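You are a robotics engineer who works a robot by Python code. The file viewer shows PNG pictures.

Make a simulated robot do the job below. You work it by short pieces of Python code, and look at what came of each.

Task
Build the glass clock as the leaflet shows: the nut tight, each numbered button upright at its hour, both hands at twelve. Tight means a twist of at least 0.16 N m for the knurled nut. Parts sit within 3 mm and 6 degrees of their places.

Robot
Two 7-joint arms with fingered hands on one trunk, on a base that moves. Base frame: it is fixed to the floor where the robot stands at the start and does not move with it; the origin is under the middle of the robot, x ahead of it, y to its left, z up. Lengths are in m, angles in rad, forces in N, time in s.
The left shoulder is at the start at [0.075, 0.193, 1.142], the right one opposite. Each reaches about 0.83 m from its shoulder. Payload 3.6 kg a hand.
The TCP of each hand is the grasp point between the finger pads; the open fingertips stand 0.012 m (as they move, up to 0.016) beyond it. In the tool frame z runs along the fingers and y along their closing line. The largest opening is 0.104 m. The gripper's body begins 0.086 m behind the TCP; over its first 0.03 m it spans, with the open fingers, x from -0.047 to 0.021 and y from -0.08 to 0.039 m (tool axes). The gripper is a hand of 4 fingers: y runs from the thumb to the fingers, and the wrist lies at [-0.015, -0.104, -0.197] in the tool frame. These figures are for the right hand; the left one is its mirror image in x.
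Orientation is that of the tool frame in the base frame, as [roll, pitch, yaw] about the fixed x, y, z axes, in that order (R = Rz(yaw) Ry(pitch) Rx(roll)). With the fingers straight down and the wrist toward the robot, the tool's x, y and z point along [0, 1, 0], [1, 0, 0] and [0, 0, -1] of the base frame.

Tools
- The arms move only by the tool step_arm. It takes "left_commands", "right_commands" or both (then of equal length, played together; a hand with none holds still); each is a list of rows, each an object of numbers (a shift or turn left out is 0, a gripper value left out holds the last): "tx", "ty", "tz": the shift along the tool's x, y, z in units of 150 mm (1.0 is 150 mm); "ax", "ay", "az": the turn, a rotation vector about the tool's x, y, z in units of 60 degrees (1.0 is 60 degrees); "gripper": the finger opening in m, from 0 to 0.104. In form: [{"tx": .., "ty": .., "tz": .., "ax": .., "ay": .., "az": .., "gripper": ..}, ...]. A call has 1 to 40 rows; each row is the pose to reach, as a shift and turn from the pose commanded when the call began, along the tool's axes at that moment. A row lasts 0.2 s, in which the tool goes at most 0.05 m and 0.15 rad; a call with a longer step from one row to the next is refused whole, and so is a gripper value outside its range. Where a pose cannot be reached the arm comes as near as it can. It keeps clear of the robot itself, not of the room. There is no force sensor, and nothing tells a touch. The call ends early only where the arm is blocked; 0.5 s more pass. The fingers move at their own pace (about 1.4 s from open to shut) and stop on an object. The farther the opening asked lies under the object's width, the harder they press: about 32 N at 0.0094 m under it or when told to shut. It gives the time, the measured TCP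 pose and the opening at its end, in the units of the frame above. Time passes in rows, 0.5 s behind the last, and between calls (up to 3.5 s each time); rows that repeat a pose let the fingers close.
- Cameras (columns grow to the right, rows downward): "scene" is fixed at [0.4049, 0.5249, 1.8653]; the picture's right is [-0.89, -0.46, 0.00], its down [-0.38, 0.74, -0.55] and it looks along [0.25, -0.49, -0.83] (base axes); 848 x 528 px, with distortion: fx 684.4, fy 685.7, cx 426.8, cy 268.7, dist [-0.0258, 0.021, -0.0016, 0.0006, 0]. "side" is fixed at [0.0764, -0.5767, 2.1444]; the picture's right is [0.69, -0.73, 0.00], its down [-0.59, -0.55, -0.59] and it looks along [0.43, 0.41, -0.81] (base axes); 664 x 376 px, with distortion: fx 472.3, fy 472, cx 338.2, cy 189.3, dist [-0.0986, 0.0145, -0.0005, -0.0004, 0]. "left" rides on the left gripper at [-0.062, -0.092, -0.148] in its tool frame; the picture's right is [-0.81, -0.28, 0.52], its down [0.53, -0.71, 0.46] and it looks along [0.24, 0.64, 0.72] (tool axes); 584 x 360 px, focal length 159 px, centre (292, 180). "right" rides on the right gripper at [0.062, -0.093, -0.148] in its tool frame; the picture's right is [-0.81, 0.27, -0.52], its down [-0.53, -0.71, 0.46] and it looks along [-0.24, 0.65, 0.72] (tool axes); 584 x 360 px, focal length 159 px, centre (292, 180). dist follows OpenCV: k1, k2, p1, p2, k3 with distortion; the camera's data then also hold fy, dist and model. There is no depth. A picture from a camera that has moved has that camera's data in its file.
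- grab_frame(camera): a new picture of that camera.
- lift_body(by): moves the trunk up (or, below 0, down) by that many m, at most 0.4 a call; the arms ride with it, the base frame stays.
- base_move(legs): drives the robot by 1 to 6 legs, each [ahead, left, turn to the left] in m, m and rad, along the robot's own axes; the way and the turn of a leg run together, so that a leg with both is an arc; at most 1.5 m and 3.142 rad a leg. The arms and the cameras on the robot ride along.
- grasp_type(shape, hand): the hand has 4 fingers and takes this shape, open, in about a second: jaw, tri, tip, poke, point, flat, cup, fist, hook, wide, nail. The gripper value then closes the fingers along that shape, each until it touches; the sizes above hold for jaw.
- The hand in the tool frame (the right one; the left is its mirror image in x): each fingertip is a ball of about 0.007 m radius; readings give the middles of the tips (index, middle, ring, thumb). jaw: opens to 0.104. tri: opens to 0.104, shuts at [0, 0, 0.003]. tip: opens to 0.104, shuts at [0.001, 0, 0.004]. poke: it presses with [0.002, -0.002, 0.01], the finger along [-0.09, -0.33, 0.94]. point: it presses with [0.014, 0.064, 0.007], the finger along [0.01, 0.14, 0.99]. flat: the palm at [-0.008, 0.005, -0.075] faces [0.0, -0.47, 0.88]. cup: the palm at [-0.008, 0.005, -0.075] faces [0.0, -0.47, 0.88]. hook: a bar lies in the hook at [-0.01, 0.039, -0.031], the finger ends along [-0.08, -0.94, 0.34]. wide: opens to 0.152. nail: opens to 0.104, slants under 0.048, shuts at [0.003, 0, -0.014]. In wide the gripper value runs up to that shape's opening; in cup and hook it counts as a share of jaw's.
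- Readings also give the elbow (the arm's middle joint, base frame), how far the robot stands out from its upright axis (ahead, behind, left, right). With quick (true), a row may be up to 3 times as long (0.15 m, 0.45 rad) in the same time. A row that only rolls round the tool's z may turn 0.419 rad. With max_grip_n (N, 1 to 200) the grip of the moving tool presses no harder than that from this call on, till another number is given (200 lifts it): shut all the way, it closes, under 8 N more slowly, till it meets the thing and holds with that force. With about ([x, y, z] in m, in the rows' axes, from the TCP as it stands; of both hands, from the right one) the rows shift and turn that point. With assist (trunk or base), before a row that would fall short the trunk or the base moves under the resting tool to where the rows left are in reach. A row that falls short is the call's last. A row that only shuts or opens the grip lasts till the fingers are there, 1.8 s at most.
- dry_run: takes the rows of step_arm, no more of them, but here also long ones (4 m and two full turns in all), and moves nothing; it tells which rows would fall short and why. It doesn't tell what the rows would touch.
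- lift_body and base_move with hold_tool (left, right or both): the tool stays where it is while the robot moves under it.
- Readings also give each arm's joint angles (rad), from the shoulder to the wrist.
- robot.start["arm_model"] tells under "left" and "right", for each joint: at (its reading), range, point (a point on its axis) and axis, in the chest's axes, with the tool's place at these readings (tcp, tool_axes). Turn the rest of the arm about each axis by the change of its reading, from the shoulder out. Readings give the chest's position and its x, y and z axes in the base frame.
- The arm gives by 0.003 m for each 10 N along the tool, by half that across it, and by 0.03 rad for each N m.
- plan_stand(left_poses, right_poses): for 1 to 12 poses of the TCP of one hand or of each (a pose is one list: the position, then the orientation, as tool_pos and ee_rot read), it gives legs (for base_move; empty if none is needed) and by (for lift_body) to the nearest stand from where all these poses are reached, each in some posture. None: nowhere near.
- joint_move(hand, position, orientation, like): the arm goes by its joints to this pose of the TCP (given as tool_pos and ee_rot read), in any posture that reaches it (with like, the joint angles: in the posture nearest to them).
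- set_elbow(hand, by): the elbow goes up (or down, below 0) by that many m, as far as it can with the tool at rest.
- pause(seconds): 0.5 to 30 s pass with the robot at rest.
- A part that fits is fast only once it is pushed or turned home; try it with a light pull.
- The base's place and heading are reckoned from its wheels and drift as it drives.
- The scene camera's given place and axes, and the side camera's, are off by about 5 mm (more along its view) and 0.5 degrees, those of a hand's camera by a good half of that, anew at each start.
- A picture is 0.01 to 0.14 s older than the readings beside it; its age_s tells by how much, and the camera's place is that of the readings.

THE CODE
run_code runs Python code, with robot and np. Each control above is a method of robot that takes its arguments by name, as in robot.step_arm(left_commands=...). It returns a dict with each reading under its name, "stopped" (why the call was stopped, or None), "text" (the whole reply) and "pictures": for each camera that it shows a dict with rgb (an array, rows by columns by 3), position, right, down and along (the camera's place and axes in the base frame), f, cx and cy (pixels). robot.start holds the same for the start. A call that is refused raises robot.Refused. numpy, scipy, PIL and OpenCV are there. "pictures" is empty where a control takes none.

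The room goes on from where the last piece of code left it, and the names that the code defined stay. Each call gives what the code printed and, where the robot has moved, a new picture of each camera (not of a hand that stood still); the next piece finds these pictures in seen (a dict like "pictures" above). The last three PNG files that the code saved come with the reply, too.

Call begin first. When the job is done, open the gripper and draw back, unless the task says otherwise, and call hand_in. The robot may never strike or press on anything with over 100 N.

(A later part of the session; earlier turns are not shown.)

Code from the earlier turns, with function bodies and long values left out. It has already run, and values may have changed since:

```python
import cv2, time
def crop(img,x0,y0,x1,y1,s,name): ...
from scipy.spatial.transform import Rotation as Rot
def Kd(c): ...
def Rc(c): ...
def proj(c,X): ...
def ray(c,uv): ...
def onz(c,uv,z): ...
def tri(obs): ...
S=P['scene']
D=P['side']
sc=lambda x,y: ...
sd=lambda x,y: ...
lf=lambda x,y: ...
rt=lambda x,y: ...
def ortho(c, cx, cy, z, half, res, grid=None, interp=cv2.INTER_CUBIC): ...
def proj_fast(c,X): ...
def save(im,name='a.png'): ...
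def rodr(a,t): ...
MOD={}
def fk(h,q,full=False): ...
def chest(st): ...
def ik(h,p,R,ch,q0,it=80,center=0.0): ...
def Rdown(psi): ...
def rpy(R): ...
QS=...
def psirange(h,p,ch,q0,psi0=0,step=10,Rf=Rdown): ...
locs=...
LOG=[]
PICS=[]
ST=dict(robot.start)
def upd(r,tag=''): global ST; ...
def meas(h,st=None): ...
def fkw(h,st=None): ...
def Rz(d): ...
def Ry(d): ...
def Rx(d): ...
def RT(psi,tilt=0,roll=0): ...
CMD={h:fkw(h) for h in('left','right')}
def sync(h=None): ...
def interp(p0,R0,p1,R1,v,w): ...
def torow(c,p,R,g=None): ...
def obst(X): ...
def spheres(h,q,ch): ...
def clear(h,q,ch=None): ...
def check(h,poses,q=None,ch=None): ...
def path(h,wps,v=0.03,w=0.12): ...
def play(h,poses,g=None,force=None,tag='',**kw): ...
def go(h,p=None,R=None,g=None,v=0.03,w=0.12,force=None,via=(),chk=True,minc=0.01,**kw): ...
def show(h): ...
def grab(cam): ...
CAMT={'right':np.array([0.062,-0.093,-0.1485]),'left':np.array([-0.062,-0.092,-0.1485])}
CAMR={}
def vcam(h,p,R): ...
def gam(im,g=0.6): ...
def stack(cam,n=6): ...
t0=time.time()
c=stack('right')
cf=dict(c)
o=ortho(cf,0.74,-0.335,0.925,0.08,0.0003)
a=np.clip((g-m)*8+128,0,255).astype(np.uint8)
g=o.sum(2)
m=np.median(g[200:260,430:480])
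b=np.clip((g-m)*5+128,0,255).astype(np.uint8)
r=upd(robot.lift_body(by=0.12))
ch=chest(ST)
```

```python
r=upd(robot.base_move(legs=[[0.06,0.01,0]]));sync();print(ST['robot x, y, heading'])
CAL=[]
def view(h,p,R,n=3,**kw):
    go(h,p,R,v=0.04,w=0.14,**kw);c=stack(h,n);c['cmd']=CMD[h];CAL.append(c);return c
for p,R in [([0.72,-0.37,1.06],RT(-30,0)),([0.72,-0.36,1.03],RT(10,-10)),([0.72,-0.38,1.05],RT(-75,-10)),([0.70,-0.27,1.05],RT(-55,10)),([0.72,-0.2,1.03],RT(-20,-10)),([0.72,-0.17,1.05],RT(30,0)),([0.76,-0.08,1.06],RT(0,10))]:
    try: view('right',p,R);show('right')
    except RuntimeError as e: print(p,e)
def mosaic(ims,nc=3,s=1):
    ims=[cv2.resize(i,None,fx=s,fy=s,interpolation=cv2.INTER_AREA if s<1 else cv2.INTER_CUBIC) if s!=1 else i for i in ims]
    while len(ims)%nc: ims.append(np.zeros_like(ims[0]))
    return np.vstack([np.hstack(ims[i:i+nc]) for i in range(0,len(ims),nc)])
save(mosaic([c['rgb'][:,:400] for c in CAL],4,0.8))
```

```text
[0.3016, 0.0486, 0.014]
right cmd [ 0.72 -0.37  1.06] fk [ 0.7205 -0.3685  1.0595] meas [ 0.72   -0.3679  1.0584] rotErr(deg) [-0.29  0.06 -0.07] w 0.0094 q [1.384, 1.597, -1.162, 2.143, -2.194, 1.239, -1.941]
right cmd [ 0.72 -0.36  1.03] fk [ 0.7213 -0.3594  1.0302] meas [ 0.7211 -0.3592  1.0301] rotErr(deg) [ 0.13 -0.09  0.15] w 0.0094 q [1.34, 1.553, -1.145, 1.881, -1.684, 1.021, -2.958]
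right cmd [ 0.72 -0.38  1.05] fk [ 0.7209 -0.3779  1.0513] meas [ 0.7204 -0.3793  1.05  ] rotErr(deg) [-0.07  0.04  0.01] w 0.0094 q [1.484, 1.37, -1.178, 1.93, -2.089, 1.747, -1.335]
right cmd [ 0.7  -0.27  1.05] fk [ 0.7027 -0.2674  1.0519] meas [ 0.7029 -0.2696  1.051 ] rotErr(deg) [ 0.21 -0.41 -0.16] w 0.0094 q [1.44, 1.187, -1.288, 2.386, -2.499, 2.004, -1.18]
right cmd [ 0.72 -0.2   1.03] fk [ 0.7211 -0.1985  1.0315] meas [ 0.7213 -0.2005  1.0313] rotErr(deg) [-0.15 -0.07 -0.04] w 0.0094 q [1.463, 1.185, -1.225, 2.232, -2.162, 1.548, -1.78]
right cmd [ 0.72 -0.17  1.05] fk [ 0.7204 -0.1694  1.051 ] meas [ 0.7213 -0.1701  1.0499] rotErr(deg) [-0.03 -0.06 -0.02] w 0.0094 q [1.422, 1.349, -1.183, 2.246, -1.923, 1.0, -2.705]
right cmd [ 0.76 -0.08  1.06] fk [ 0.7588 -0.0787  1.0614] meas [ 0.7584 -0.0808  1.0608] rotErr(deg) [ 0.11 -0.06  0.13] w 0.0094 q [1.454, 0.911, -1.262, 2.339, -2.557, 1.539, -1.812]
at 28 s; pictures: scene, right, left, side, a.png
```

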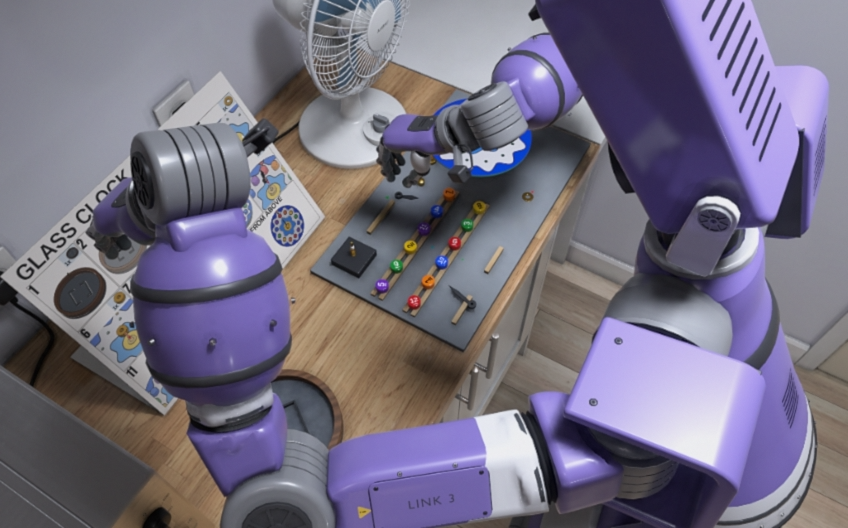

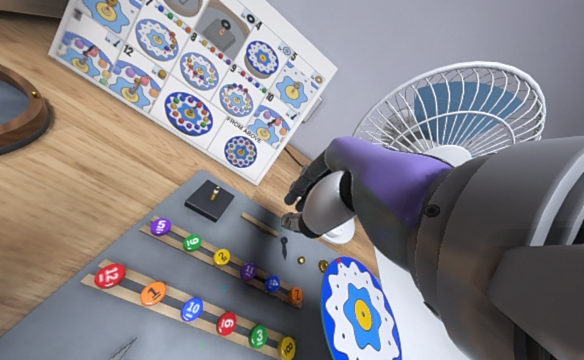

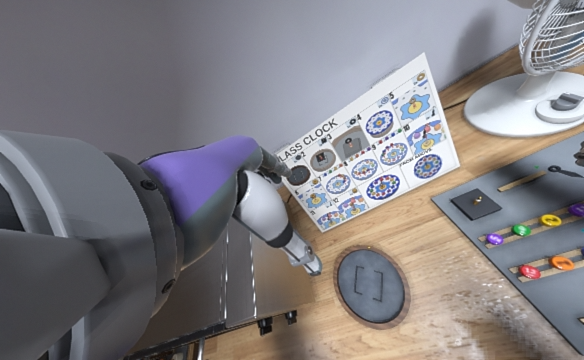

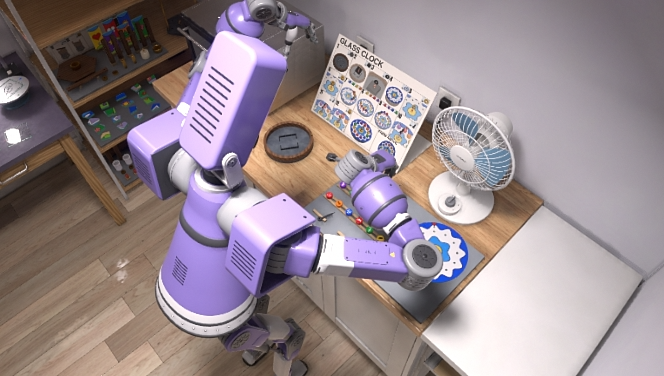

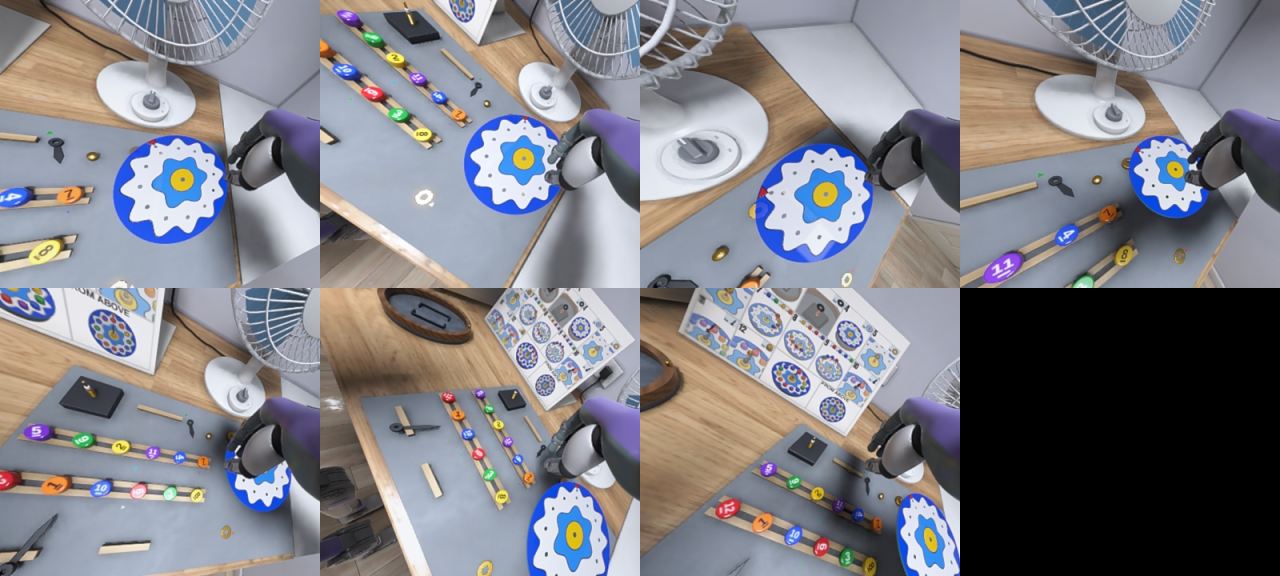

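```python
view('right',[0.70,-0.38,1.10],RT(-10,0))
n0=len(CAL)
for p,R in [([0.76,0.29,1.08],RT(0,0)),([0.76,0.30,1.03],RT(-30,-10)),([0.76,0.32,1.04],RT(40,-10)),([0.87,0.2,1.06],RT(55,35)),([0.88,0.13,1.06],RT(50,30)),([0.78,0.10,1.04],RT(20,-5)),([0.76,0.05,1.04],RT(-20,-10)),([0.76,-0.04,1.05],RT(-45,0))]:
    try: view('left',p,R);show('left')
    except RuntimeError as e: print(p,e)
save(mosaic([c['rgb'][:,184:] for c in CAL[n0:]],4,0.8))
```

```text
left cmd [0.76 0.29 1.08] fk [0.7592 0.2901 1.0784] meas [0.7599 0.29   1.0796] rotErr(deg) [-0.   -0.15 -0.16] w 0.1038 q [1.189, 1.107, -0.782, 2.199, 0.927, -1.478, 0.894]
left cmd [0.76 0.3  1.03] fk [0.7592 0.2987 1.0284] meas [0.7585 0.301  1.03  ] rotErr(deg) [-0.15 -0.04 -0.3 ] w 0.1038 q [1.169, 1.084, -0.822, 1.939, 1.253, -1.326, 0.178]
left cmd [0.76 0.32 1.04] fk [0.7599 0.3188 1.0389] meas [0.7605 0.3196 1.0404] rotErr(deg) [-0.16  0.1   0.23] w 0.1038 q [1.211, 0.953, -0.84, 2.032, 0.834, -1.862, 1.45]
left cmd [0.87 0.2  1.06] fk [0.8706 0.2007 1.0599] meas [0.8713 0.2005 1.0607] rotErr(deg) [0.12 0.2  0.07] w 0.1038 q [1.906, 0.239, -1.993, 1.566, 0.675, -2.018, 2.234]
left cmd [0.88 0.13 1.06] fk [0.881  0.1318 1.0582] meas [0.8807 0.1323 1.0577] rotErr(deg) [ 0.21 -0.02  0.26] w 0.1038 q [1.88, 0.105, -1.929, 1.435, 0.707, -1.944, 2.166]
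left cmd [0.78 0.1  1.04] fk [0.7781 0.0988 1.0386] meas [0.7797 0.0992 1.0388] rotErr(deg) [ 0.14 -0.05 -0.16] w 0.1038 q [1.909, 0.478, -1.719, 1.927, 1.028, -1.571, 1.819]
left cmd [0.76 0.05 1.04] fk [0.7592 0.0497 1.0386] meas [0.7604 0.0502 1.04  ] rotErr(deg) [ 0.07  0.04 -0.1 ] w 0.1038 q [1.902, 0.487, -1.688, 1.899, 1.154, -1.25, 1.143]
left cmd [ 0.76 -0.04  1.05] fk [ 0.7587 -0.0404  1.0494] meas [ 0.7592 -0.0409  1.0501] rotErr(deg) [-0.19  0.06 -0.19] w 0.1038 q [1.883, 0.358, -1.679, 1.836, 1.098, -0.993, 0.846]
at 42 s; pictures: scene, right, left, side, a.png
```

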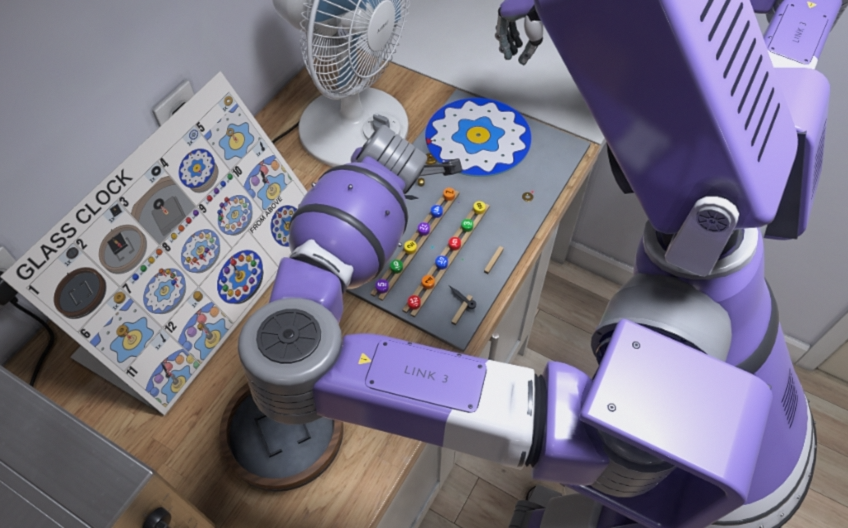

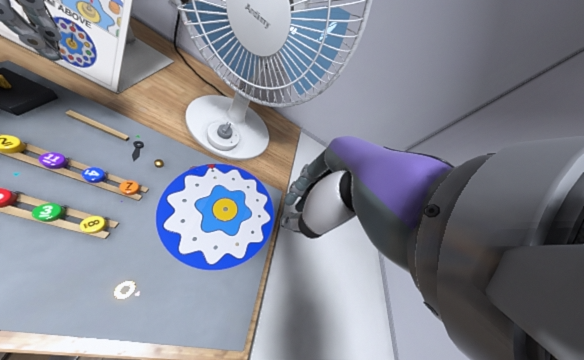

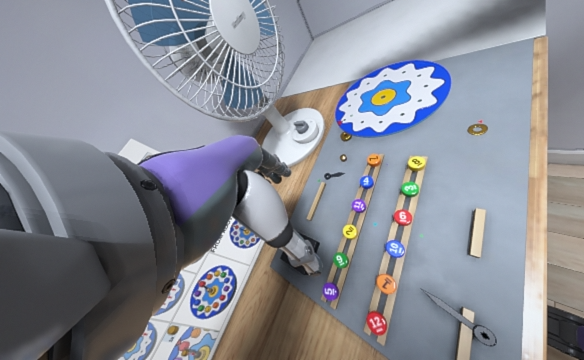

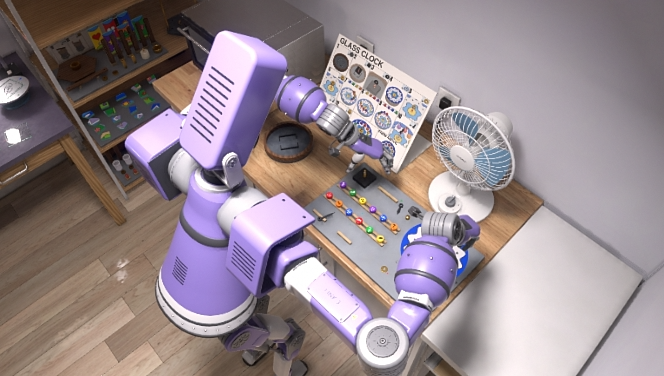

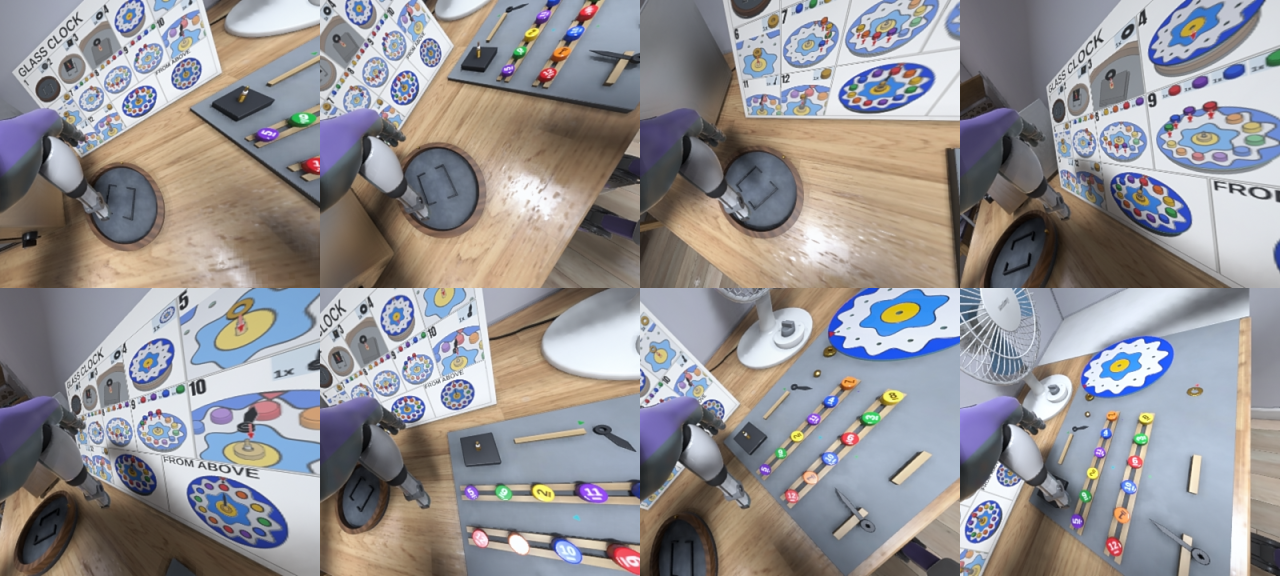

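```python
def plview(c,o,u,v,w,h,res,interp=cv2.INTER_CUBIC,key='rgb'):
    # o = centre, u = picture right, v = picture down
    nw=int(round(w/res));nh=int(round(h/res))
    a=(np.arange(nw)-(nw-1)/2)*res;b=(np.arange(nh)-(nh-1)/2)*res
    X=np.array(o)+a[None,:,None]*np.array(u)+b[:,None,None]*np.array(v)
    uv=proj_fast(c,X.reshape(-1,3)).reshape(nh,nw,2).astype(np.float32)
    return cv2.remap(c[key],uv[...,0],uv[...,1],interp)
LB=np.array([0.9086,-0.0497,0.9154]);lu=np.array([0.9086-0.9219,-0.42,0]);lu/=np.linalg.norm(lu)
lv=np.array([0.9086-1.0542,0.0027,0.9154-1.1802]);lv-=lu*(lv@lu);lv/=np.linalg.norm(lv)
LP=lambda a,b:LB-lu*a-lv*b
a=plview(CAL[n0+4],LP(0.06,0.09),lu,lv,0.14,0.18,0.00022)
b=plview(CAL[n0+3],LP(0.16,0.09),lu,lv,0.14,0.18,0.00022)
save(np.hstack([b,a]),'a.png')
save(plview(CAL[n0+2],LP(0.26,0.12),lu,lv,0.34,0.24,0.00028),'b.png')
```

```text
at 42 s; pictures: a.png, b.png
```

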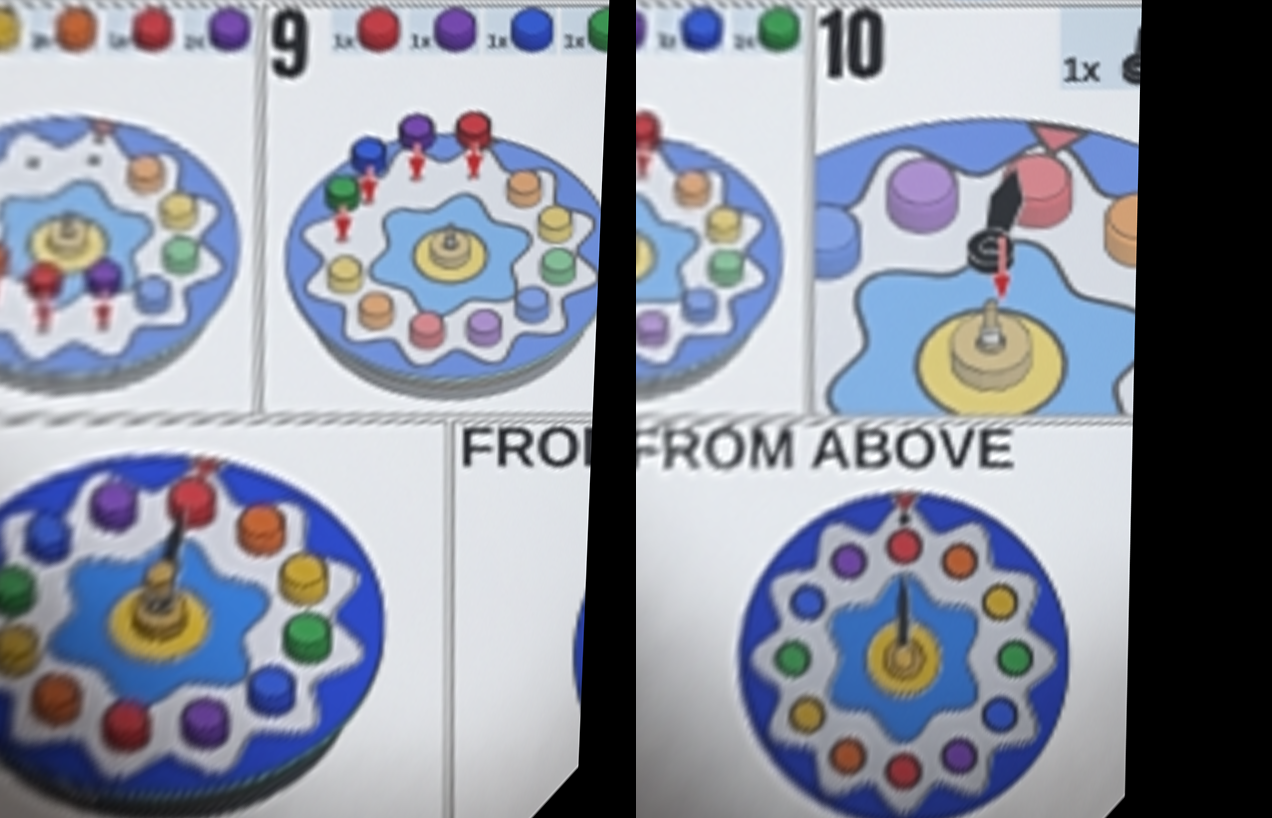

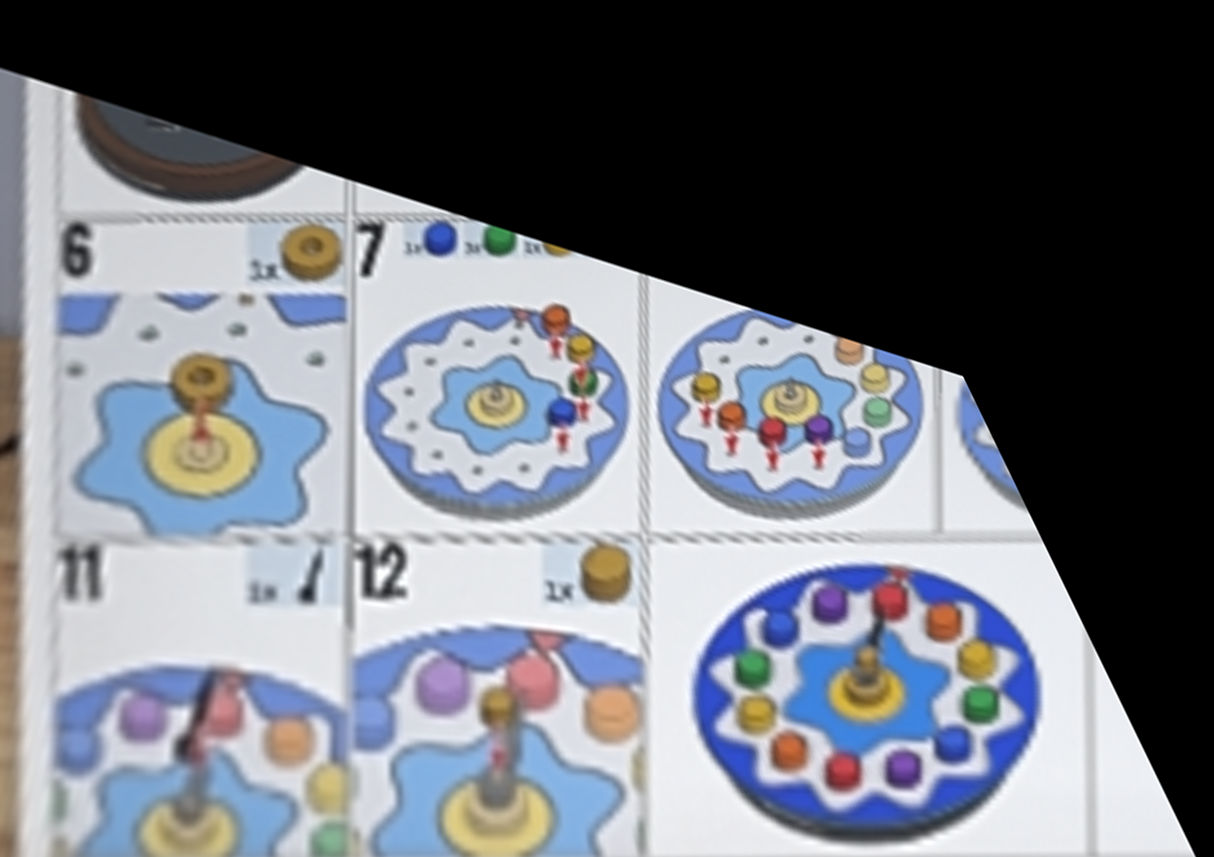

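```python
from scipy.optimize import least_squares
from scipy.sparse import lil_matrix
from scipy import ndimage as ndi
S0=dict(S);S0['name']='scene';D0=dict(D);D0['name']='side'
HM={}
m=np.zeros((360,584),np.uint8)
cv2.fillPoly(m,[np.array([[255,285],[255,255],[275,215],[280,180],[300,155],[330,130],[400,140],[455,155],[490,140],[584,125],[584,360],[450,360],[400,275],[360,240],[320,255],[290,285]])],1)
HM['right']=m>0;HM['left']=HM['right'][:,::-1]
def gray(c): 
    if 'g' not in c: c['g']=(c.get('rgbf',c['rgb']).astype(np.float32)@np.array([0.4,0.45,0.15],np.float32))
    return c['g']
def valid(c,X):
    Y=(np.atleast_2d(X)-c['position'])@Rc(c).T;uv=proj_fast(c,X);H,W=c['rgb'].shape[:2]
    ok=(Y[:,2]>0.03)&(uv[:,0]>2)&(uv[:,0]<W-3)&(uv[:,1]>2)&(uv[:,1]<H-3)
    if c['name'] in HM:
        ii=np.clip(uv.round().astype(int),0,[W-1,H-1]);ok&=~HM[c['name']][ii[:,1],ii[:,0]]
    return ok
def footprint(c,X,u,v):
    uv=proj_fast(c,np.array([X,X+1e-3*u,X+1e-3*v]));J=np.c_[uv[1]-uv[0],uv[2]-uv[0]]
    return 1e-3/np.linalg.svd(J)[1]
def subpix(r):
    i,j=np.unravel_index(r.argmax(),r.shape)
    if i in(0,r.shape[0]-1) or j in(0,r.shape[1]-1): return None
    g=np.array([r[i,j+1]-r[i,j-1],r[i+1,j]-r[i-1,j]])/2
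    Hh=np.array([[r[i,j+1]-2*r[i,j]+r[i,j-1],(r[i+1,j+1]-r[i+1,j-1]-r[i-1,j+1]+r[i-1,j-1])/4],[0,r[i+1,j]-2*r[i,j]+r[i-1,j]]]);Hh[1,0]=Hh[0,1]
    ev=np.linalg.eigvalsh(-Hh)
    if ev[0]<=1e-5: return None
    d=-np.linalg.solve(Hh,g)
    if np.abs(d).max()>1.5: return None
    return j+d[0],i+d[1],r[i,j],ev[0]/ev[1]
def matchpatch(cr,c,X,u,v,size,search,res=0.0005,thr=0.85):
    cor=np.array([X+a*u*size/2+b*v*size/2 for a in(-1,0,1) for b in(-1,0,1)])
    if not valid(c,cor).all(): return None
    fp=footprint(c,X,u,v)
    if fp[1]>0.0055: return None
    gray(c);gray(cr)
    n=int(size/res);ns=int(search/res)
    A=plview(cr,X,u,v,n*res,n*res,res,key='g');B=plview(c,X,u,v,(n+2*ns)*res,(n+2*ns)*res,res,key='g')
    A=cv2.GaussianBlur(A,(0,0),1.5);B=cv2.GaussianBlur(B,(0,0),1.5)
    s=subpix(cv2.matchTemplate(B,A,cv2.TM_CCOEFF_NORMED))
    if s is None or s[2]<thr or s[3]<0.15: return None
    return proj_fast(c,X+u*(s[0]-ns)*res+v*(s[1]-ns)*res)[0]
eU=np.array([0,-1.,0]);eV=np.array([-1.,0,0])
FE=[]
for a in np.arange(0.025,0.41,0.03):
    for b in np.arange(0.025,0.29,0.03): FE.append((LP(a,b),lu,lv,0.04,'leaf'))
dc=np.array([0.742,-0.3205,0.95])
FE.append((dc,eU,eV,0.05,'dial'))
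for k in range(12):
    a=np.radians(37+30*k);FE.append((dc+0.068*np.array([np.cos(a),np.sin(a),0]),eU,eV,0.036,'dial'))
for k in range(6):
    a=np.radians(37+60*k);FE.append((dc+0.04*np.array([np.cos(a),np.sin(a),0]),eU,eV,0.036,'dial'))
for p0,p1 in((sc(570,1105),sc(897,632)),(sc(410,1025),sc(746,564))):
    A,B=onz(S,[p0,p1],0.94)
    for k in range(6): FE.append((A+(B-A)*k/5,eU,eV,0.016,'btn'))
FE.append((onz(S,[sc(1138,583)],0.925)[0],eU,eV,0.03,'mat'))
for q_ in(sc(54,955),sc(1452,318)): FE.append((onz(S,[q_],0.922)[0],eU,eV,0.03,'mat'))
VIEWS=[S0,D0]+CAL
OBS=[]
for i,(X,u,v,sz,kind) in enumerate(FE):
    o=[(0,proj_fast(S0,X)[0])]
    for j,c in enumerate(VIEWS):
        if j==0: continue
        uv=matchpatch(S0,c,X,u,v,sz,0.016,thr=0.8)
        if uv is not None:o.append((j,uv))
    if len(o)>=3: OBS+=[(i,j,uv) for j,uv in o]
print(len(OBS),np.bincount([o[1] for o in OBS]))
```

```text
1102 [146 142  18  20  14  10  18  98 113  31  85  73  36  67  67  71  49  44]
at 42 s; pictures: none, as the robot has not moved
```

```python
def adj(c,d):
    # d: translation (cam axes) and rotation vector (cam axes)
    M=Rc(c);o=dict(c);o['position']=np.array(c['position'])+M.T@d[:3]
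    M2=Rot.from_rotvec(d[3:]).as_matrix().T@M;o['right'],o['down'],o['along']=M2;return o
names=['scene','side','left','right']
def BA(VIEWS,OBS,X0,sp=None,sr=None):
    ids=sorted(set(o[0] for o in OBS));im={k:i for i,k in enumerate(ids)}
    nv=len(VIEWS);byv=[[(im[o[0]],o[2]) for o in OBS if o[1]==j] for j in range(nv)]
    byv=[(np.array([a for a,b in l],int),np.array([b for a,b in l]).reshape(-1,2)) for l in byv]
    base=[{k:v for k,v in c.items() if k in('position','right','down','along','f','fy','cx','cy','dist','name')} for c in VIEWS]
    nP=24+6*nv
    def cam(x,j):
        c=base[j];k=names.index(c['name']);c=adj(c,x[6*k:6*k+6]*1e-3)
        if sp and k>=2:c=adj(c,x[24+6*j:30+6*j]*1e-3)
        return c
    def f(x):
        X=x[nP:].reshape(-1,3)*1e-3;out=[]
        for j,(ii,uv) in enumerate(byv):
            if len(ii): out.append(((proj_fast(cam(x,j),X[ii])-uv)/0.2).ravel())
        out.append(x[:24]/np.tile([10,10,10,15,15,15],4)*np.r_[np.ones(12),np.ones(12)*3])
        out.append(x[24:nP]/np.tile([sp or 1]*3+[sr or 1]*3,nv))
        return np.concatenate(out)
    x0=np.r_[np.zeros(nP),np.array([X0[k] for k in ids]).ravel()*1e3]
    m=len(f(x0));Sp=lil_matrix((m,len(x0)),dtype=int);r=0
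    for j,(ii,uv) in enumerate(byv):
        k=names.index(base[j]['name'])
        for i in ii:
            Sp[r:r+2,6*k:6*k+6]=1;Sp[r:r+2,24+6*j:30+6*j]=1;Sp[r:r+2,nP+3*i:nP+3*i+3]=1;r+=2
    for k in range(nP):Sp[r+k,k]=1
    from scipy.optimize._numdiff import approx_derivative,group_columns
    gr=group_columns(Sp);x=x0.copy()
    for it in range(12):
        e=f(x);J=approx_derivative(f,x,method='2-point',abs_step=1e-3,sparsity=(Sp,gr)).toarray()
        w=np.ones(m);w[:r]=1/np.sqrt(1+(e[:r]/2)**2) if it>1 else 1
        Jw=J*w[:,None];Hs=Jw.T@Jw+1e-8*np.eye(len(x));x=x-np.linalg.solve(Hs,Jw.T@(e*w))
    e=f(x);cov=np.sqrt(np.diag(np.linalg.inv(Hs)))
    print('median px',np.median(np.abs(e[:r]))*0.2,'90%',np.percentile(np.abs(e[:r]),90)*0.2)
    for k,n in enumerate(names):print(n,x[6*k:6*k+6].round(2),'+-',cov[6*k:6*k+6].round(2))
    return x,{k:x[nP+3*im[k]:nP+3*im[k]+3]*1e-3 for k in ids},[cam(x,j) for j in range(nv)]
X0={i:f[0] for i,f in enumerate(FE)}
xa,Xa,ca=BA(VIEWS,OBS,X0)
xb,Xb,cb=BA(VIEWS,OBS,X0,0.7,1.5)
print(xb[36:24+6*len(VIEWS)].reshape(-1,6).round(2))
for kind in('dial','btn','mat'):print(kind,np.array([Xb[k] for k in Xb if FE[k][4]==kind]).round(4))
```

```text
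median px 0.09882358600776797 90% 0.5438705152312169
scene [ 8.86  1.62  2.58 -0.26 -2.85 -6.29] +- [0.76 0.75 0.24 0.63 0.66 0.38]
side [-2.62  5.86 -1.29 -1.19 -4.4  -1.8 ] +- [1.45 1.85 0.81 1.19 0.97 0.54]
left [ 1.4   3.69  2.01 -0.83 -2.32 -2.85] +- [0.1  0.09 0.07 0.18 0.22 0.16]
right [-1.68  1.93  3.25 -7.6   0.26 -1.48] +- [0.11 0.11 0.07 0.25 0.25 0.17]
median px 0.03941517926313054 90% 0.11508440610782603
scene [ 8.5  -1.67  2.23 -2.28 -2.69 -6.44] +- [1.27 1.31 1.17 0.98 1.16 0.97]
side [-1.77  4.29 -3.02 -1.69 -4.86 -1.02] +- [1.84 2.24 1.71 1.43 1.26 1.11]
left [ 0.2   2.06  1.52 -1.85 -0.1  -0.87] +- [0.49 0.65 0.67 0.89 1.03 1.02]
right [-0.69  1.46  2.43 -7.2   0.19  0.74] +- [0.68 0.57 0.68 1.18 1.12 1.05]
[[-1.23  0.81 -1.28 -1.2  -2.07 -0.53]
 [ 0.02  0.22  0.31 -0.51 -0.11  0.01]
 [-0.34 -0.26 -0.37  0.49 -0.81 -0.34]
 [-0.2  -0.01  0.76 -1.1   0.99  1.22]
 [ 1.04 -0.62  1.29  1.08  3.68  3.09]
 [-0.27 -0.03 -0.25  0.02 -0.19 -1.81]
 [-0.15 -0.18  0.41 -0.44 -0.36 -0.85]
 [ 1.1   0.14 -0.78  0.99 -1.11 -0.72]
 [-0.24  0.26 -0.12  1.13  0.03  0.12]
 [-0.43 -0.86  0.24 -1.16 -1.61 -1.74]
 [ 0.18  0.16 -0.16  0.19 -0.34  2.16]
 [-0.49 -0.31 -0.07  0.13  0.66  1.79]
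 [ 0.03 -0.25  0.54 -0.34  1.51  1.67]
 [ 0.89  0.57  0.8   3.09 -0.25  1.01]
 [-0.67  0.13 -0.44  0.27 -0.05 -4.17]
 [ 0.73  0.39 -0.73 -3.47  0.04 -0.91]]
dial [[ 0.7396 -0.3232  0.947 ]
 [ 0.7938 -0.2819  0.947 ]
 [ 0.7657 -0.2605  0.947 ]
 [ 0.7306 -0.2557  0.9471]
 [ 0.6982 -0.2694  0.947 ]
 [ 0.6767 -0.2971  0.947 ]
 [ 0.6719 -0.3319  0.9471]
 [ 0.6853 -0.364   0.9473]
 [ 0.7132 -0.3856  0.9474]
 [ 0.7482 -0.3903  0.9472]
 [ 0.7808 -0.3768  0.9473]
 [ 0.8021 -0.349   0.9472]
 [ 0.807  -0.3141  0.9472]
 [ 0.7712 -0.299   0.9469]
 [ 0.7341 -0.2835  0.947 ]
 [ 0.7023 -0.3077  0.9473]
 [ 0.7075 -0.3474  0.9471]
 [ 0.7444 -0.3627  0.947 ]
 [ 0.7762 -0.3385  0.9469]]
btn [[ 0.6715  0.0407  0.9396]
 [ 0.6694 -0.0027  0.94  ]
 [ 0.6672 -0.0464  0.9395]
 [ 0.6655 -0.0906  0.9396]
 [ 0.6633 -0.1339  0.9396]
 [ 0.6614 -0.1776  0.9401]
 [ 0.7307  0.0384  0.9397]
 [ 0.7289 -0.0052  0.9397]
 [ 0.7269 -0.049   0.9398]
 [ 0.725  -0.093   0.9398]
 [ 0.7231 -0.1367  0.9397]
 [ 0.7213 -0.1803  0.94  ]]
mat [[ 0.6    -0.2489  0.9246]
 [ 0.8564  0.058   0.917 ]]
at 42 s; pictures: none, as the robot has not moved
```

```python
def toolfromcam(h,c):
    R=Rc(c).T@CAMR[h];return np.array(c['position'])-R@CAMT[h],R
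for h in('right','left'):
    idx=[j for j,c in enumerate(VIEWS) if c['name']==h]
    E={k:[] for k in('cmd','meas','fk','cam')}
    for j in idx:
        c=VIEWS[j];pt,Rt=toolfromcam(h,cb[j])
        for k,(p,R) in dict(cmd=c['cmd'],meas=meas(h,c['st']),fk=fkw(h,c['st']),cam=toolfromcam(h,c)).items():
            E[k].append(np.r_[R.T@(pt-p),Rot.from_matrix(R.T@Rt).as_rotvec()]*1e3)
    E={k:np.array(v) for k,v in E.items()}
    E['avg']=(E['cmd']+E['meas']+E['fk']+E['cam'])/4
    for k,v in E.items():print(h,k,v.mean(0).round(2),v.std(0).round(2))
    print(E['cmd'].round(2))
```

```text
right cmd [ 0.22 -0.54  1.34  3.99 -0.75  4.87] [1.21 0.84 0.65 1.23 2.82 3.25]
right meas [-0.39 -0.74  1.59  5.32 -0.92  4.83] [0.38 0.67 0.36 1.07 1.07 1.66]
right fk [-1.05 -0.31  2.16  5.98 -1.75  4.47] [1.02 0.77 0.58 1.04 1.15 1.62]
right cam [-1.47 -0.77  3.22  5.61 -1.65  4.4 ] [0.66 0.99 0.49 1.53 0.57 1.61]
right avg [-0.67 -0.59  2.08  5.22 -1.27  4.64] [0.6  0.58 0.27 1.14 0.6  1.83]
[[ 1.5  -1.49  2.71  5.91 -4.82  4.9 ]
 [ 0.4   0.25  0.97  2.69  1.7   0.19]
 [-0.27 -1.36  1.8   4.75 -1.71  3.13]
 [ 2.73  0.44  0.58  4.12  4.16 10.31]
 [-0.9   0.36  0.7   1.61 -3.68  9.25]
 [-0.79 -0.13  1.59  4.15 -1.96  5.6 ]
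 [-0.88 -0.61  1.    4.65  1.64  3.76]
 [-0.02 -1.79  1.4   4.   -1.3   1.81]]
left cmd [ 1.34 -0.97  2.75  2.69  1.76 -0.99] [0.83 0.47 0.99 2.43 2.67 2.06]
left meas [ 1.57 -1.    2.18  3.49  1.04 -2.28] [0.83 0.84 0.54 1.51 2.37 2.26]
left fk [ 1.85 -0.62  1.35  2.9   0.52 -2.31] [0.99 0.59 0.66 2.01 0.91 2.02]
left cam [ 1.47 -0.83  2.27  1.25  0.02 -1.65] [0.26 0.64 0.52 1.49 1.16 2.07]
left avg [ 1.56 -0.86  2.14  2.58  0.84 -1.81] [0.59 0.42 0.44 1.63 1.47 1.6 ]
[[ 2.12 -0.89  2.36 -0.73  2.   -1.09]
 [ 1.09 -0.75  3.05  1.2  -2.25 -0.11]
 [ 0.34 -1.2   2.26  7.3   0.78 -3.46]
 [-0.25 -0.48  2.82  4.64  6.26  1.01]
 [ 1.67 -0.36  5.18  2.37  4.25 -3.23]
 [ 1.88 -1.53  2.33  0.17  2.58  2.38]
 [ 2.25 -0.75  2.31  2.63 -1.75 -3.41]
 [ 1.64 -1.79  1.69  3.96  2.24 -0.02]]
at 42 s; pictures: none, as the robot has not moved
```

```python
HE={'left':xb[12:18]*1e-3,'right':xb[18:24]*1e-3,'scene':xb[0:6]*1e-3,'side':xb[6:12]*1e-3}
def cal(c):
    o=adj(c,HE[c['name']]);return o
SC=cb[0];SD=cb[1]
def pose_for_cam(h,cpos,R): return np.array(cpos)-R@CAMT[h]
# right hand at the middle, left camera looks at it from the left
go('left',[0.80,0.22,1.10],RT(-20,20),g=0.0)
r=upd(robot.grasp_type(shape='fist',hand='left'))
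go('right',[0.68,-0.10,1.08],RT(0,0),g=0.04)
R_=RT(-52,48);p_=pose_for_cam('left',[0.69,0.09,1.10],R_);print(p_)
print(check('left',path('left',[(p_,R_)])))
print(proj(vcam('left',p_,R_),[[0.68,-0.10,1.08],[0.68,-0.1,1.2]]))
```

```text
!! t: 48.5
left_tool_pos: [0.7995, 0.2212, 1.0995]
left_ee_rot: [2.795, 0.001, 1.219]
left_grip_width: 0.0001
left_shape: fist
left_fingertips: [[-0.007, -0.0065, -0.0576], [0.0102, -0.0074, -0.0568], [0.0248, -0.0101, -0.0625], [-0.0202, 0.0177, -0.0185]]
left_joint angles: [1.815, 1.192, -1.606, 2.227, 0.723, -0.827, 1.019]
left_elbow: [0.4795, 0.5238, 1.2641]
right_tool_pos: [0.6846, -0.1455, 1.0841]
right_ee_rot: [-3.136, -0.002, 1.542]
right_grip_width: 0.0391
right_shape: jaw
right_fingertips: [[0.0062, 0.0273, 0.0037], [-0.0107, 0.0269, 0.0035], [-0.0284, 0.0272, 0.0019], [-0.0005, -0.028,
[ 0.8447 -0.0073  1.069 ]
{'err': np.float64(0.0), 'room': (0.084, 'oven/fore'), 'other': (0.148, 'fing/fing'), 'q': array([ 1.31,  0.66, -1.34,  1.79, -0.04, -0.18,  1.19]), 'margin': 0.72}
[[497.7716  78.5132]
 [401.8614 -68.8077]]
at 48 s; pictures: scene, right, left, side
```

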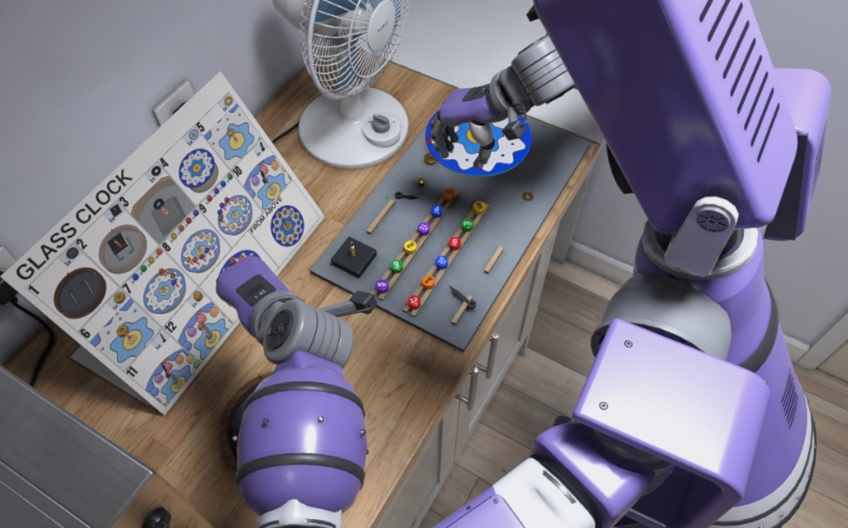

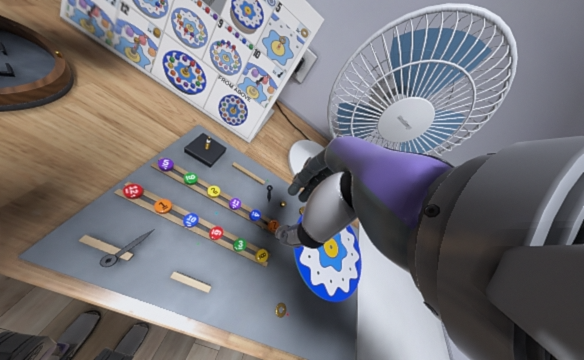

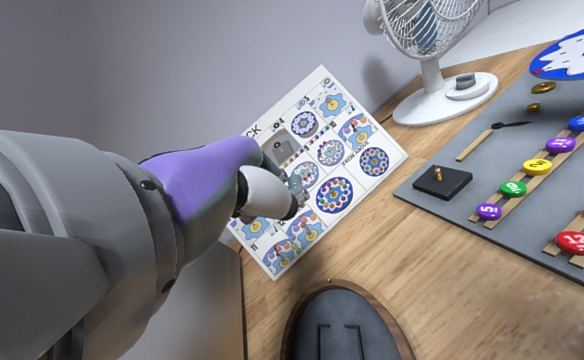

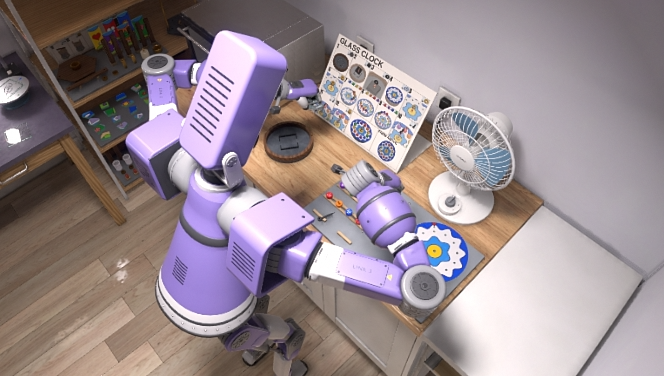

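```python
print({k:v for k,v in LOG[-1][1].items() if 'fingertips' not in k and not k.startswith('left')});print(ST['text'][-700:])
```

```text
{'stopped': None, 't': 48.5, 'right_tool_pos': [0.6846, -0.1455, 1.0841], 'right_ee_rot': [-3.136, -0.002, 1.542], 'right_grip_width': 0.0391, 'right_shape': 'jaw', 'right_joint angles': [1.517, 1.203, -1.155, 2.508, -2.18, 1.545, -1.864], 'right_elbow': [0.4722, -0.4221, 1.2381], 'right hand out of reach, approached as far as the arm can': 'row 9 (row 9: joint 4 at its end (1 is at the shoulder); short by 0.019 m and 0.017 rad)', "right joints allow a turn about the tool's z of": [5.236, -0.698], 'trunk travel left (down, up)': [-0.495, 0.041], 'robot x, y, heading': [0.3018, 0.0487, 0.014], 'stands out': [0.525, 0.26, 0.536, 0.539], 'chest position': [0.3172, 0.0493, 1.2765], 'chest axes': [[0.9601, 0.007, -0.2796], [-0.0072, 1.0, 0.0002], [0.2796, 0.0018, 0.9601]]}
gertips: [[0.0062, 0.0273, 0.0037], [-0.0107, 0.0269, 0.0035], [-0.0284, 0.0272, 0.0019], [-0.0005, -0.028, 0.003]]
right_joint angles: [1.517, 1.203, -1.155, 2.508, -2.18, 1.545, -1.864]
right_elbow: [0.4722, -0.4221, 1.2381]
right hand out of reach, approached as far as the arm can: row 9 (row 9: joint 4 at its end (1 is at the shoulder); short by 0.019 m and 0.017 rad)
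right joints allow a turn about the tool's z of: [5.236, -0.698]
trunk travel left (down, up): [-0.495, 0.041]
robot x, y, heading: [0.3018, 0.0487, 0.014]
stands out: [0.525, 0.26, 0.536, 0.539]
chest position: [0.3172, 0.0493, 1.2765]
chest axes: [[0.9601, 0.007, -0.2796], [-0.0072, 1.0, 0.0002], [0.2796, 0.0018, 0.9601]]
at 48 s; pictures: none, as the robot has not moved
```

```python
def shape(h,s):
    r=upd(robot.grasp_type(shape=s,hand=h));return r
def grip(h,w,force=None,n=1):
    return play(h,[CMD[h]]*n,g=w,force=force)
go('right',[0.73,-0.13,1.07],RT(0,0))
R_=RT(-55,50);p_=pose_for_cam('left',[0.72,0.05,1.07],R_)
go('left',p_,R_)
ims=[];HP=[]
for s,w in(('jaw',0.02),('tri',0.02),('tip',0.02),('nail',0.04),('nail',0.02),('nail',0.0)):
    if ST['right_shape']!=s: shape('right',s)
    grip('right',w);print(s,w,ST['right_grip_width'],ST['right_fingertips'])
    c=stack('left',2);c2=stack('right',2);HP.append((s,w,c,c2))
    p,R=meas('right')
    im=plview(cal(c),p+[0,0,0.03],[-1,0,0],[0,0,-1],0.14,0.12,0.00035)
    for t in ST['right_fingertips']:
        uv=(R@np.array(t)-[0,0,0.03]);cv2.circle(im,(int(200-uv[0]/0.00035),int(171-uv[2]/0.00035)),20,(255,0,0),1)
    ims.append(gam(im))
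save(mosaic(ims,3))
save(mosaic([gam(x[3]['rgb'][150:280,240:370]) for x in HP],3,3),'b.png')
```

```text
jaw 0.02 0.0186 [[0.0056, 0.015, 0.004], [-0.0113, 0.0159, 0.0042], [-0.0273, 0.0179, -0.0005], [0.0003, -0.0157, 0.0029]]
tri 0.02 0.0202 [[0.0097, 0.0173, 0.0041], [-0.0095, 0.0161, 0.0029], [-0.0253, -0.0076, -0.0554], [-0.0001, -0.0173, 0.0024]]
tip 0.02 0.0208 [[-0.0002, 0.0175, 0.0041], [-0.0088, -0.0042, -0.0471], [-0.0247, -0.0062, -0.0555], [-0.0003, -0.0181, 0.0037]]
nail 0.04 0.0402 [[0.0015, 0.026, -0.0152], [-0.0088, -0.0037, -0.0481], [-0.0247, -0.0062, -0.0555], [0.0008, -0.0267, -0.0153]]
nail 0.02 0.019 [[0.0038, 0.0152, -0.0145], [-0.0088, -0.0037, -0.0481], [-0.0247, -0.0062, -0.0555], [0.0019, -0.0174, -0.0146]]
nail 0.0 0.0003 [[0.0047, 0.0038, -0.0131], [-0.0084, -0.0044, -0.0465], [-0.0251, -0.0077, -0.0545], [0.0022, -0.0062, -0.0155]]
at 65 s; pictures: scene, right, left, side, a.png, b.png
```

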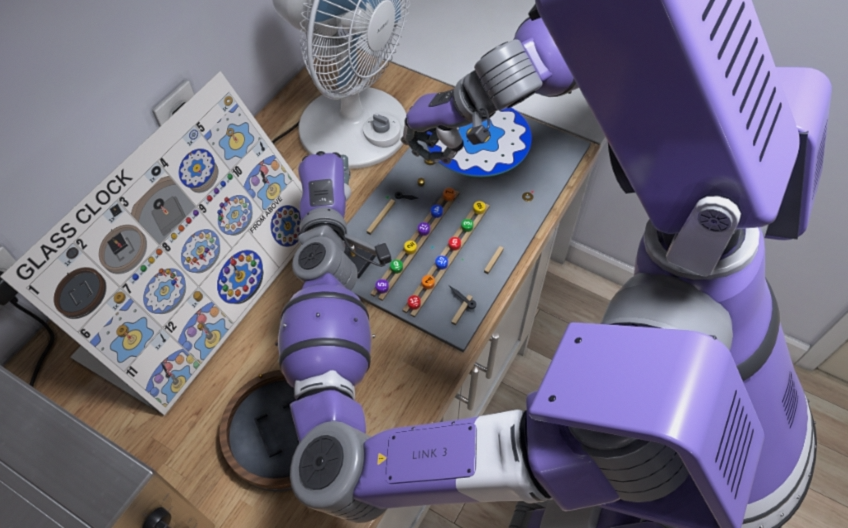

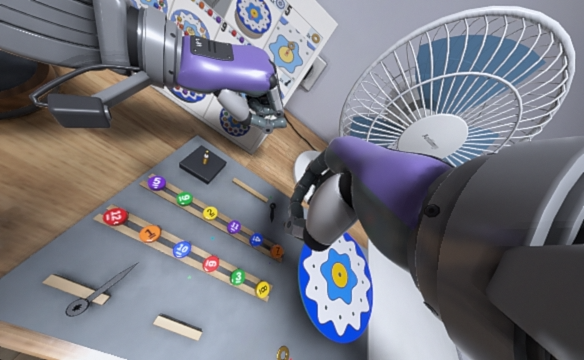

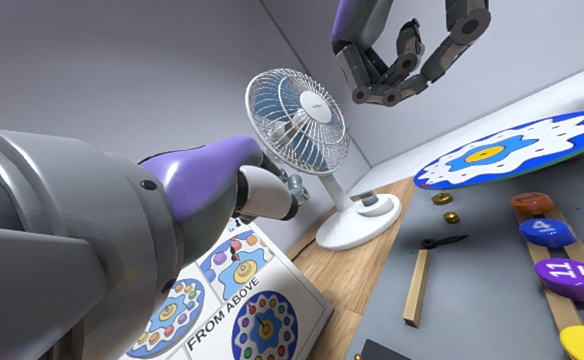

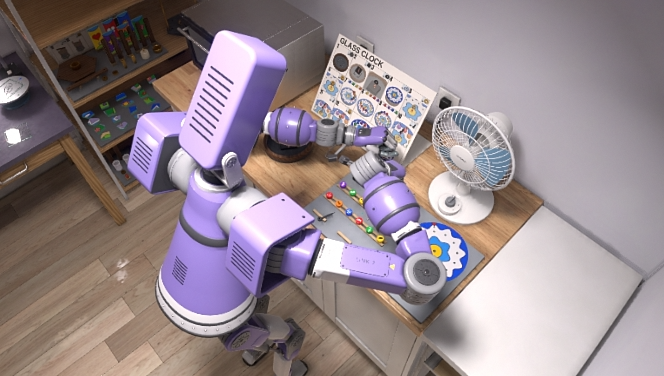

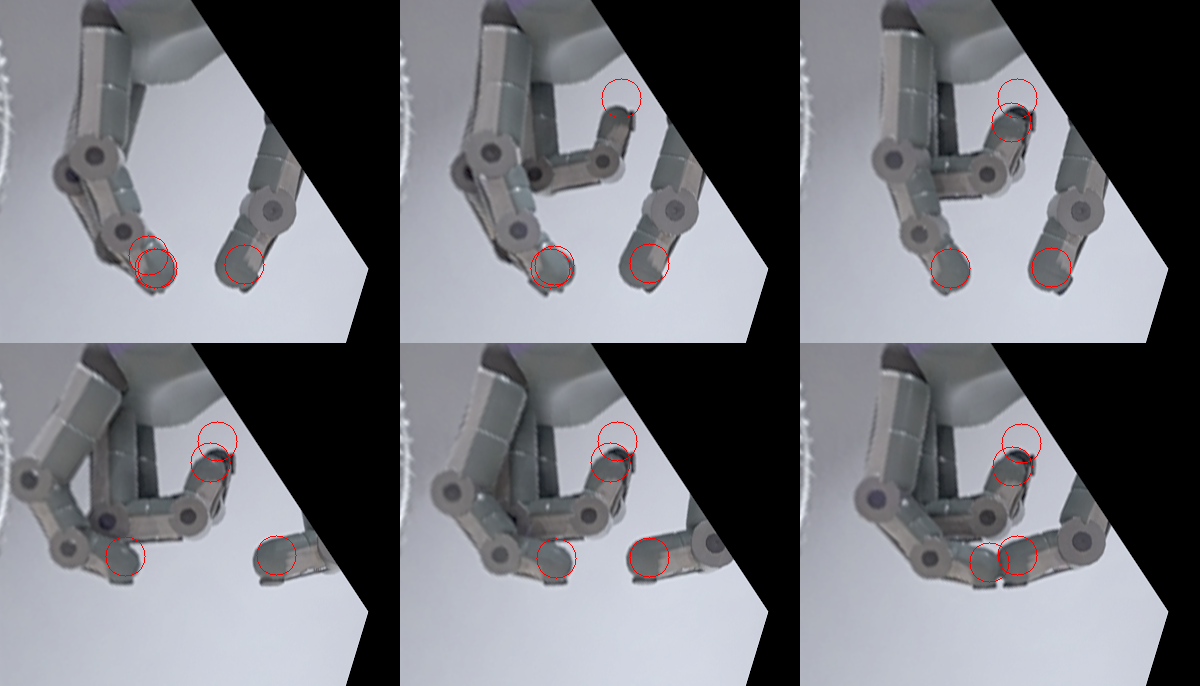

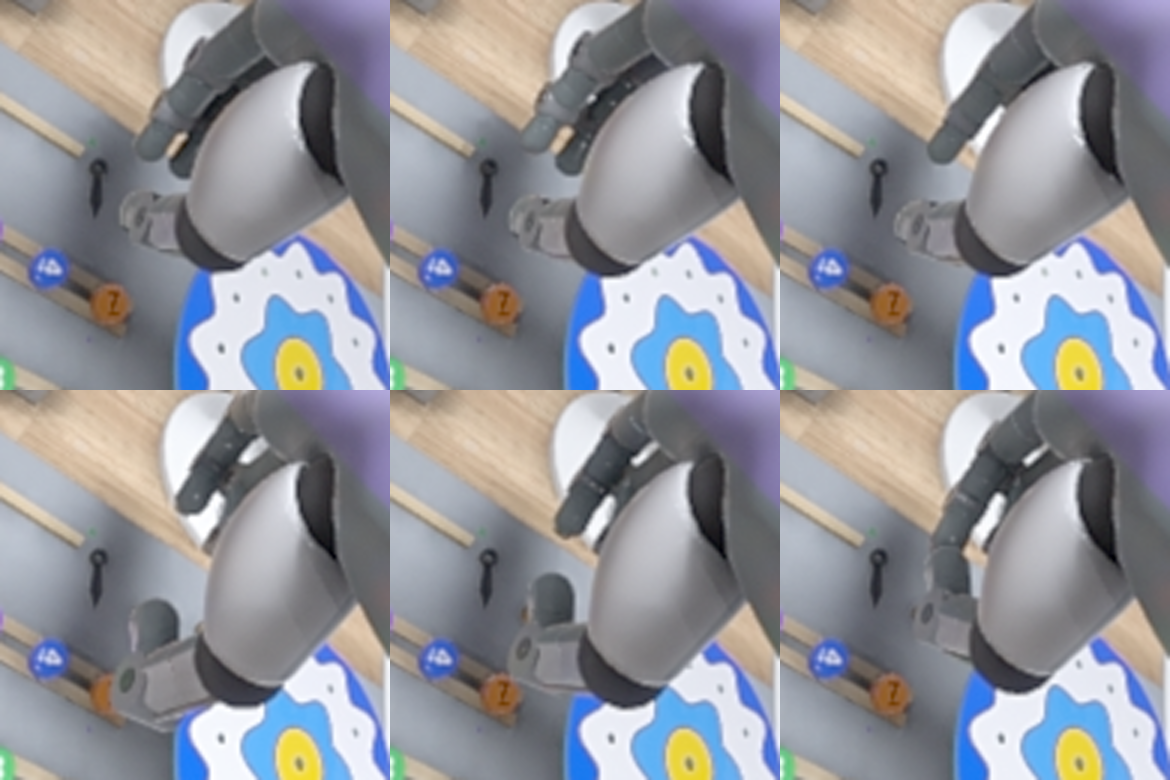

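```python
for j,c in enumerate(VIEWS):
    for k in('position','right','down','along'): pass
REF=[]
for j,c in enumerate(VIEWS):
    o=dict(c);o.update({k:cb[j][k] for k in('position','right','down','along')});REF.append(o)
XL=np.array([Xb[k] for k in Xb if FE[k][4]=='leaf']);m0=XL.mean(0)
for _ in range(3):
    n=np.linalg.svd(XL-m0)[2][2];d=(XL-m0)@n;ok=np.abs(d)<max(0.0005,2*np.median(np.abs(d)));XL=XL[ok];m0=XL.mean(0)
print('leaf',m0,n,d.std())
lu2=lu-n*(lu@n);lu2/=np.linalg.norm(lu2);lv2=np.cross(n,lu2);lv2*=np.sign(lv2@lv)
c0=LP(0.21,0.15);c0=c0-n*((c0-m0)@n)
# counter height by plane sweep
def hp(a,s=8): return cv2.GaussianBlur(a,(0,0),1.2)-cv2.GaussianBlur(a,(0,0),s)
def ncc(a,b): a=a-a.mean();b=b-b.mean();return (a*b).sum()/np.sqrt((a*a).sum()*(b*b).sum()+1e-9)
for c in REF:gray(c)
for cen in([0.80,0.15],[0.70,0.15],[0.87,0.25]):
    zs=np.arange(0.912,0.924,0.0005);sc_=[]
    for z in zs:
        X=np.r_[cen,z];ps=[hp(plview(REF[j],X,eU,eV,0.06,0.06,0.0007,key='g')) for j in(0,10,11,12,15)]
        sc_.append(np.mean([ncc(ps[i],ps[k]) for i in range(5) for k in range(i)]))
    print(cen,zs[np.argmax(sc_)],np.max(sc_))
save(np.hstack([ortho(REF[12],0.745,0.31,0.943,0.11,0.0004,0.04),ortho(REF[0],0.745,0.31,0.943,0.11,0.0004,0.04)]))
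```

```text
leaf [0.9778 0.1526 1.0445] [-0.8648  0.0265  0.5014] 0.00014638591620916335
[0.8, 0.15] 0.912 0.7501753
[0.7, 0.15] 0.912 0.4636069
[0.87, 0.25] 0.912 0.418744
at 65 s; pictures: a.png
```

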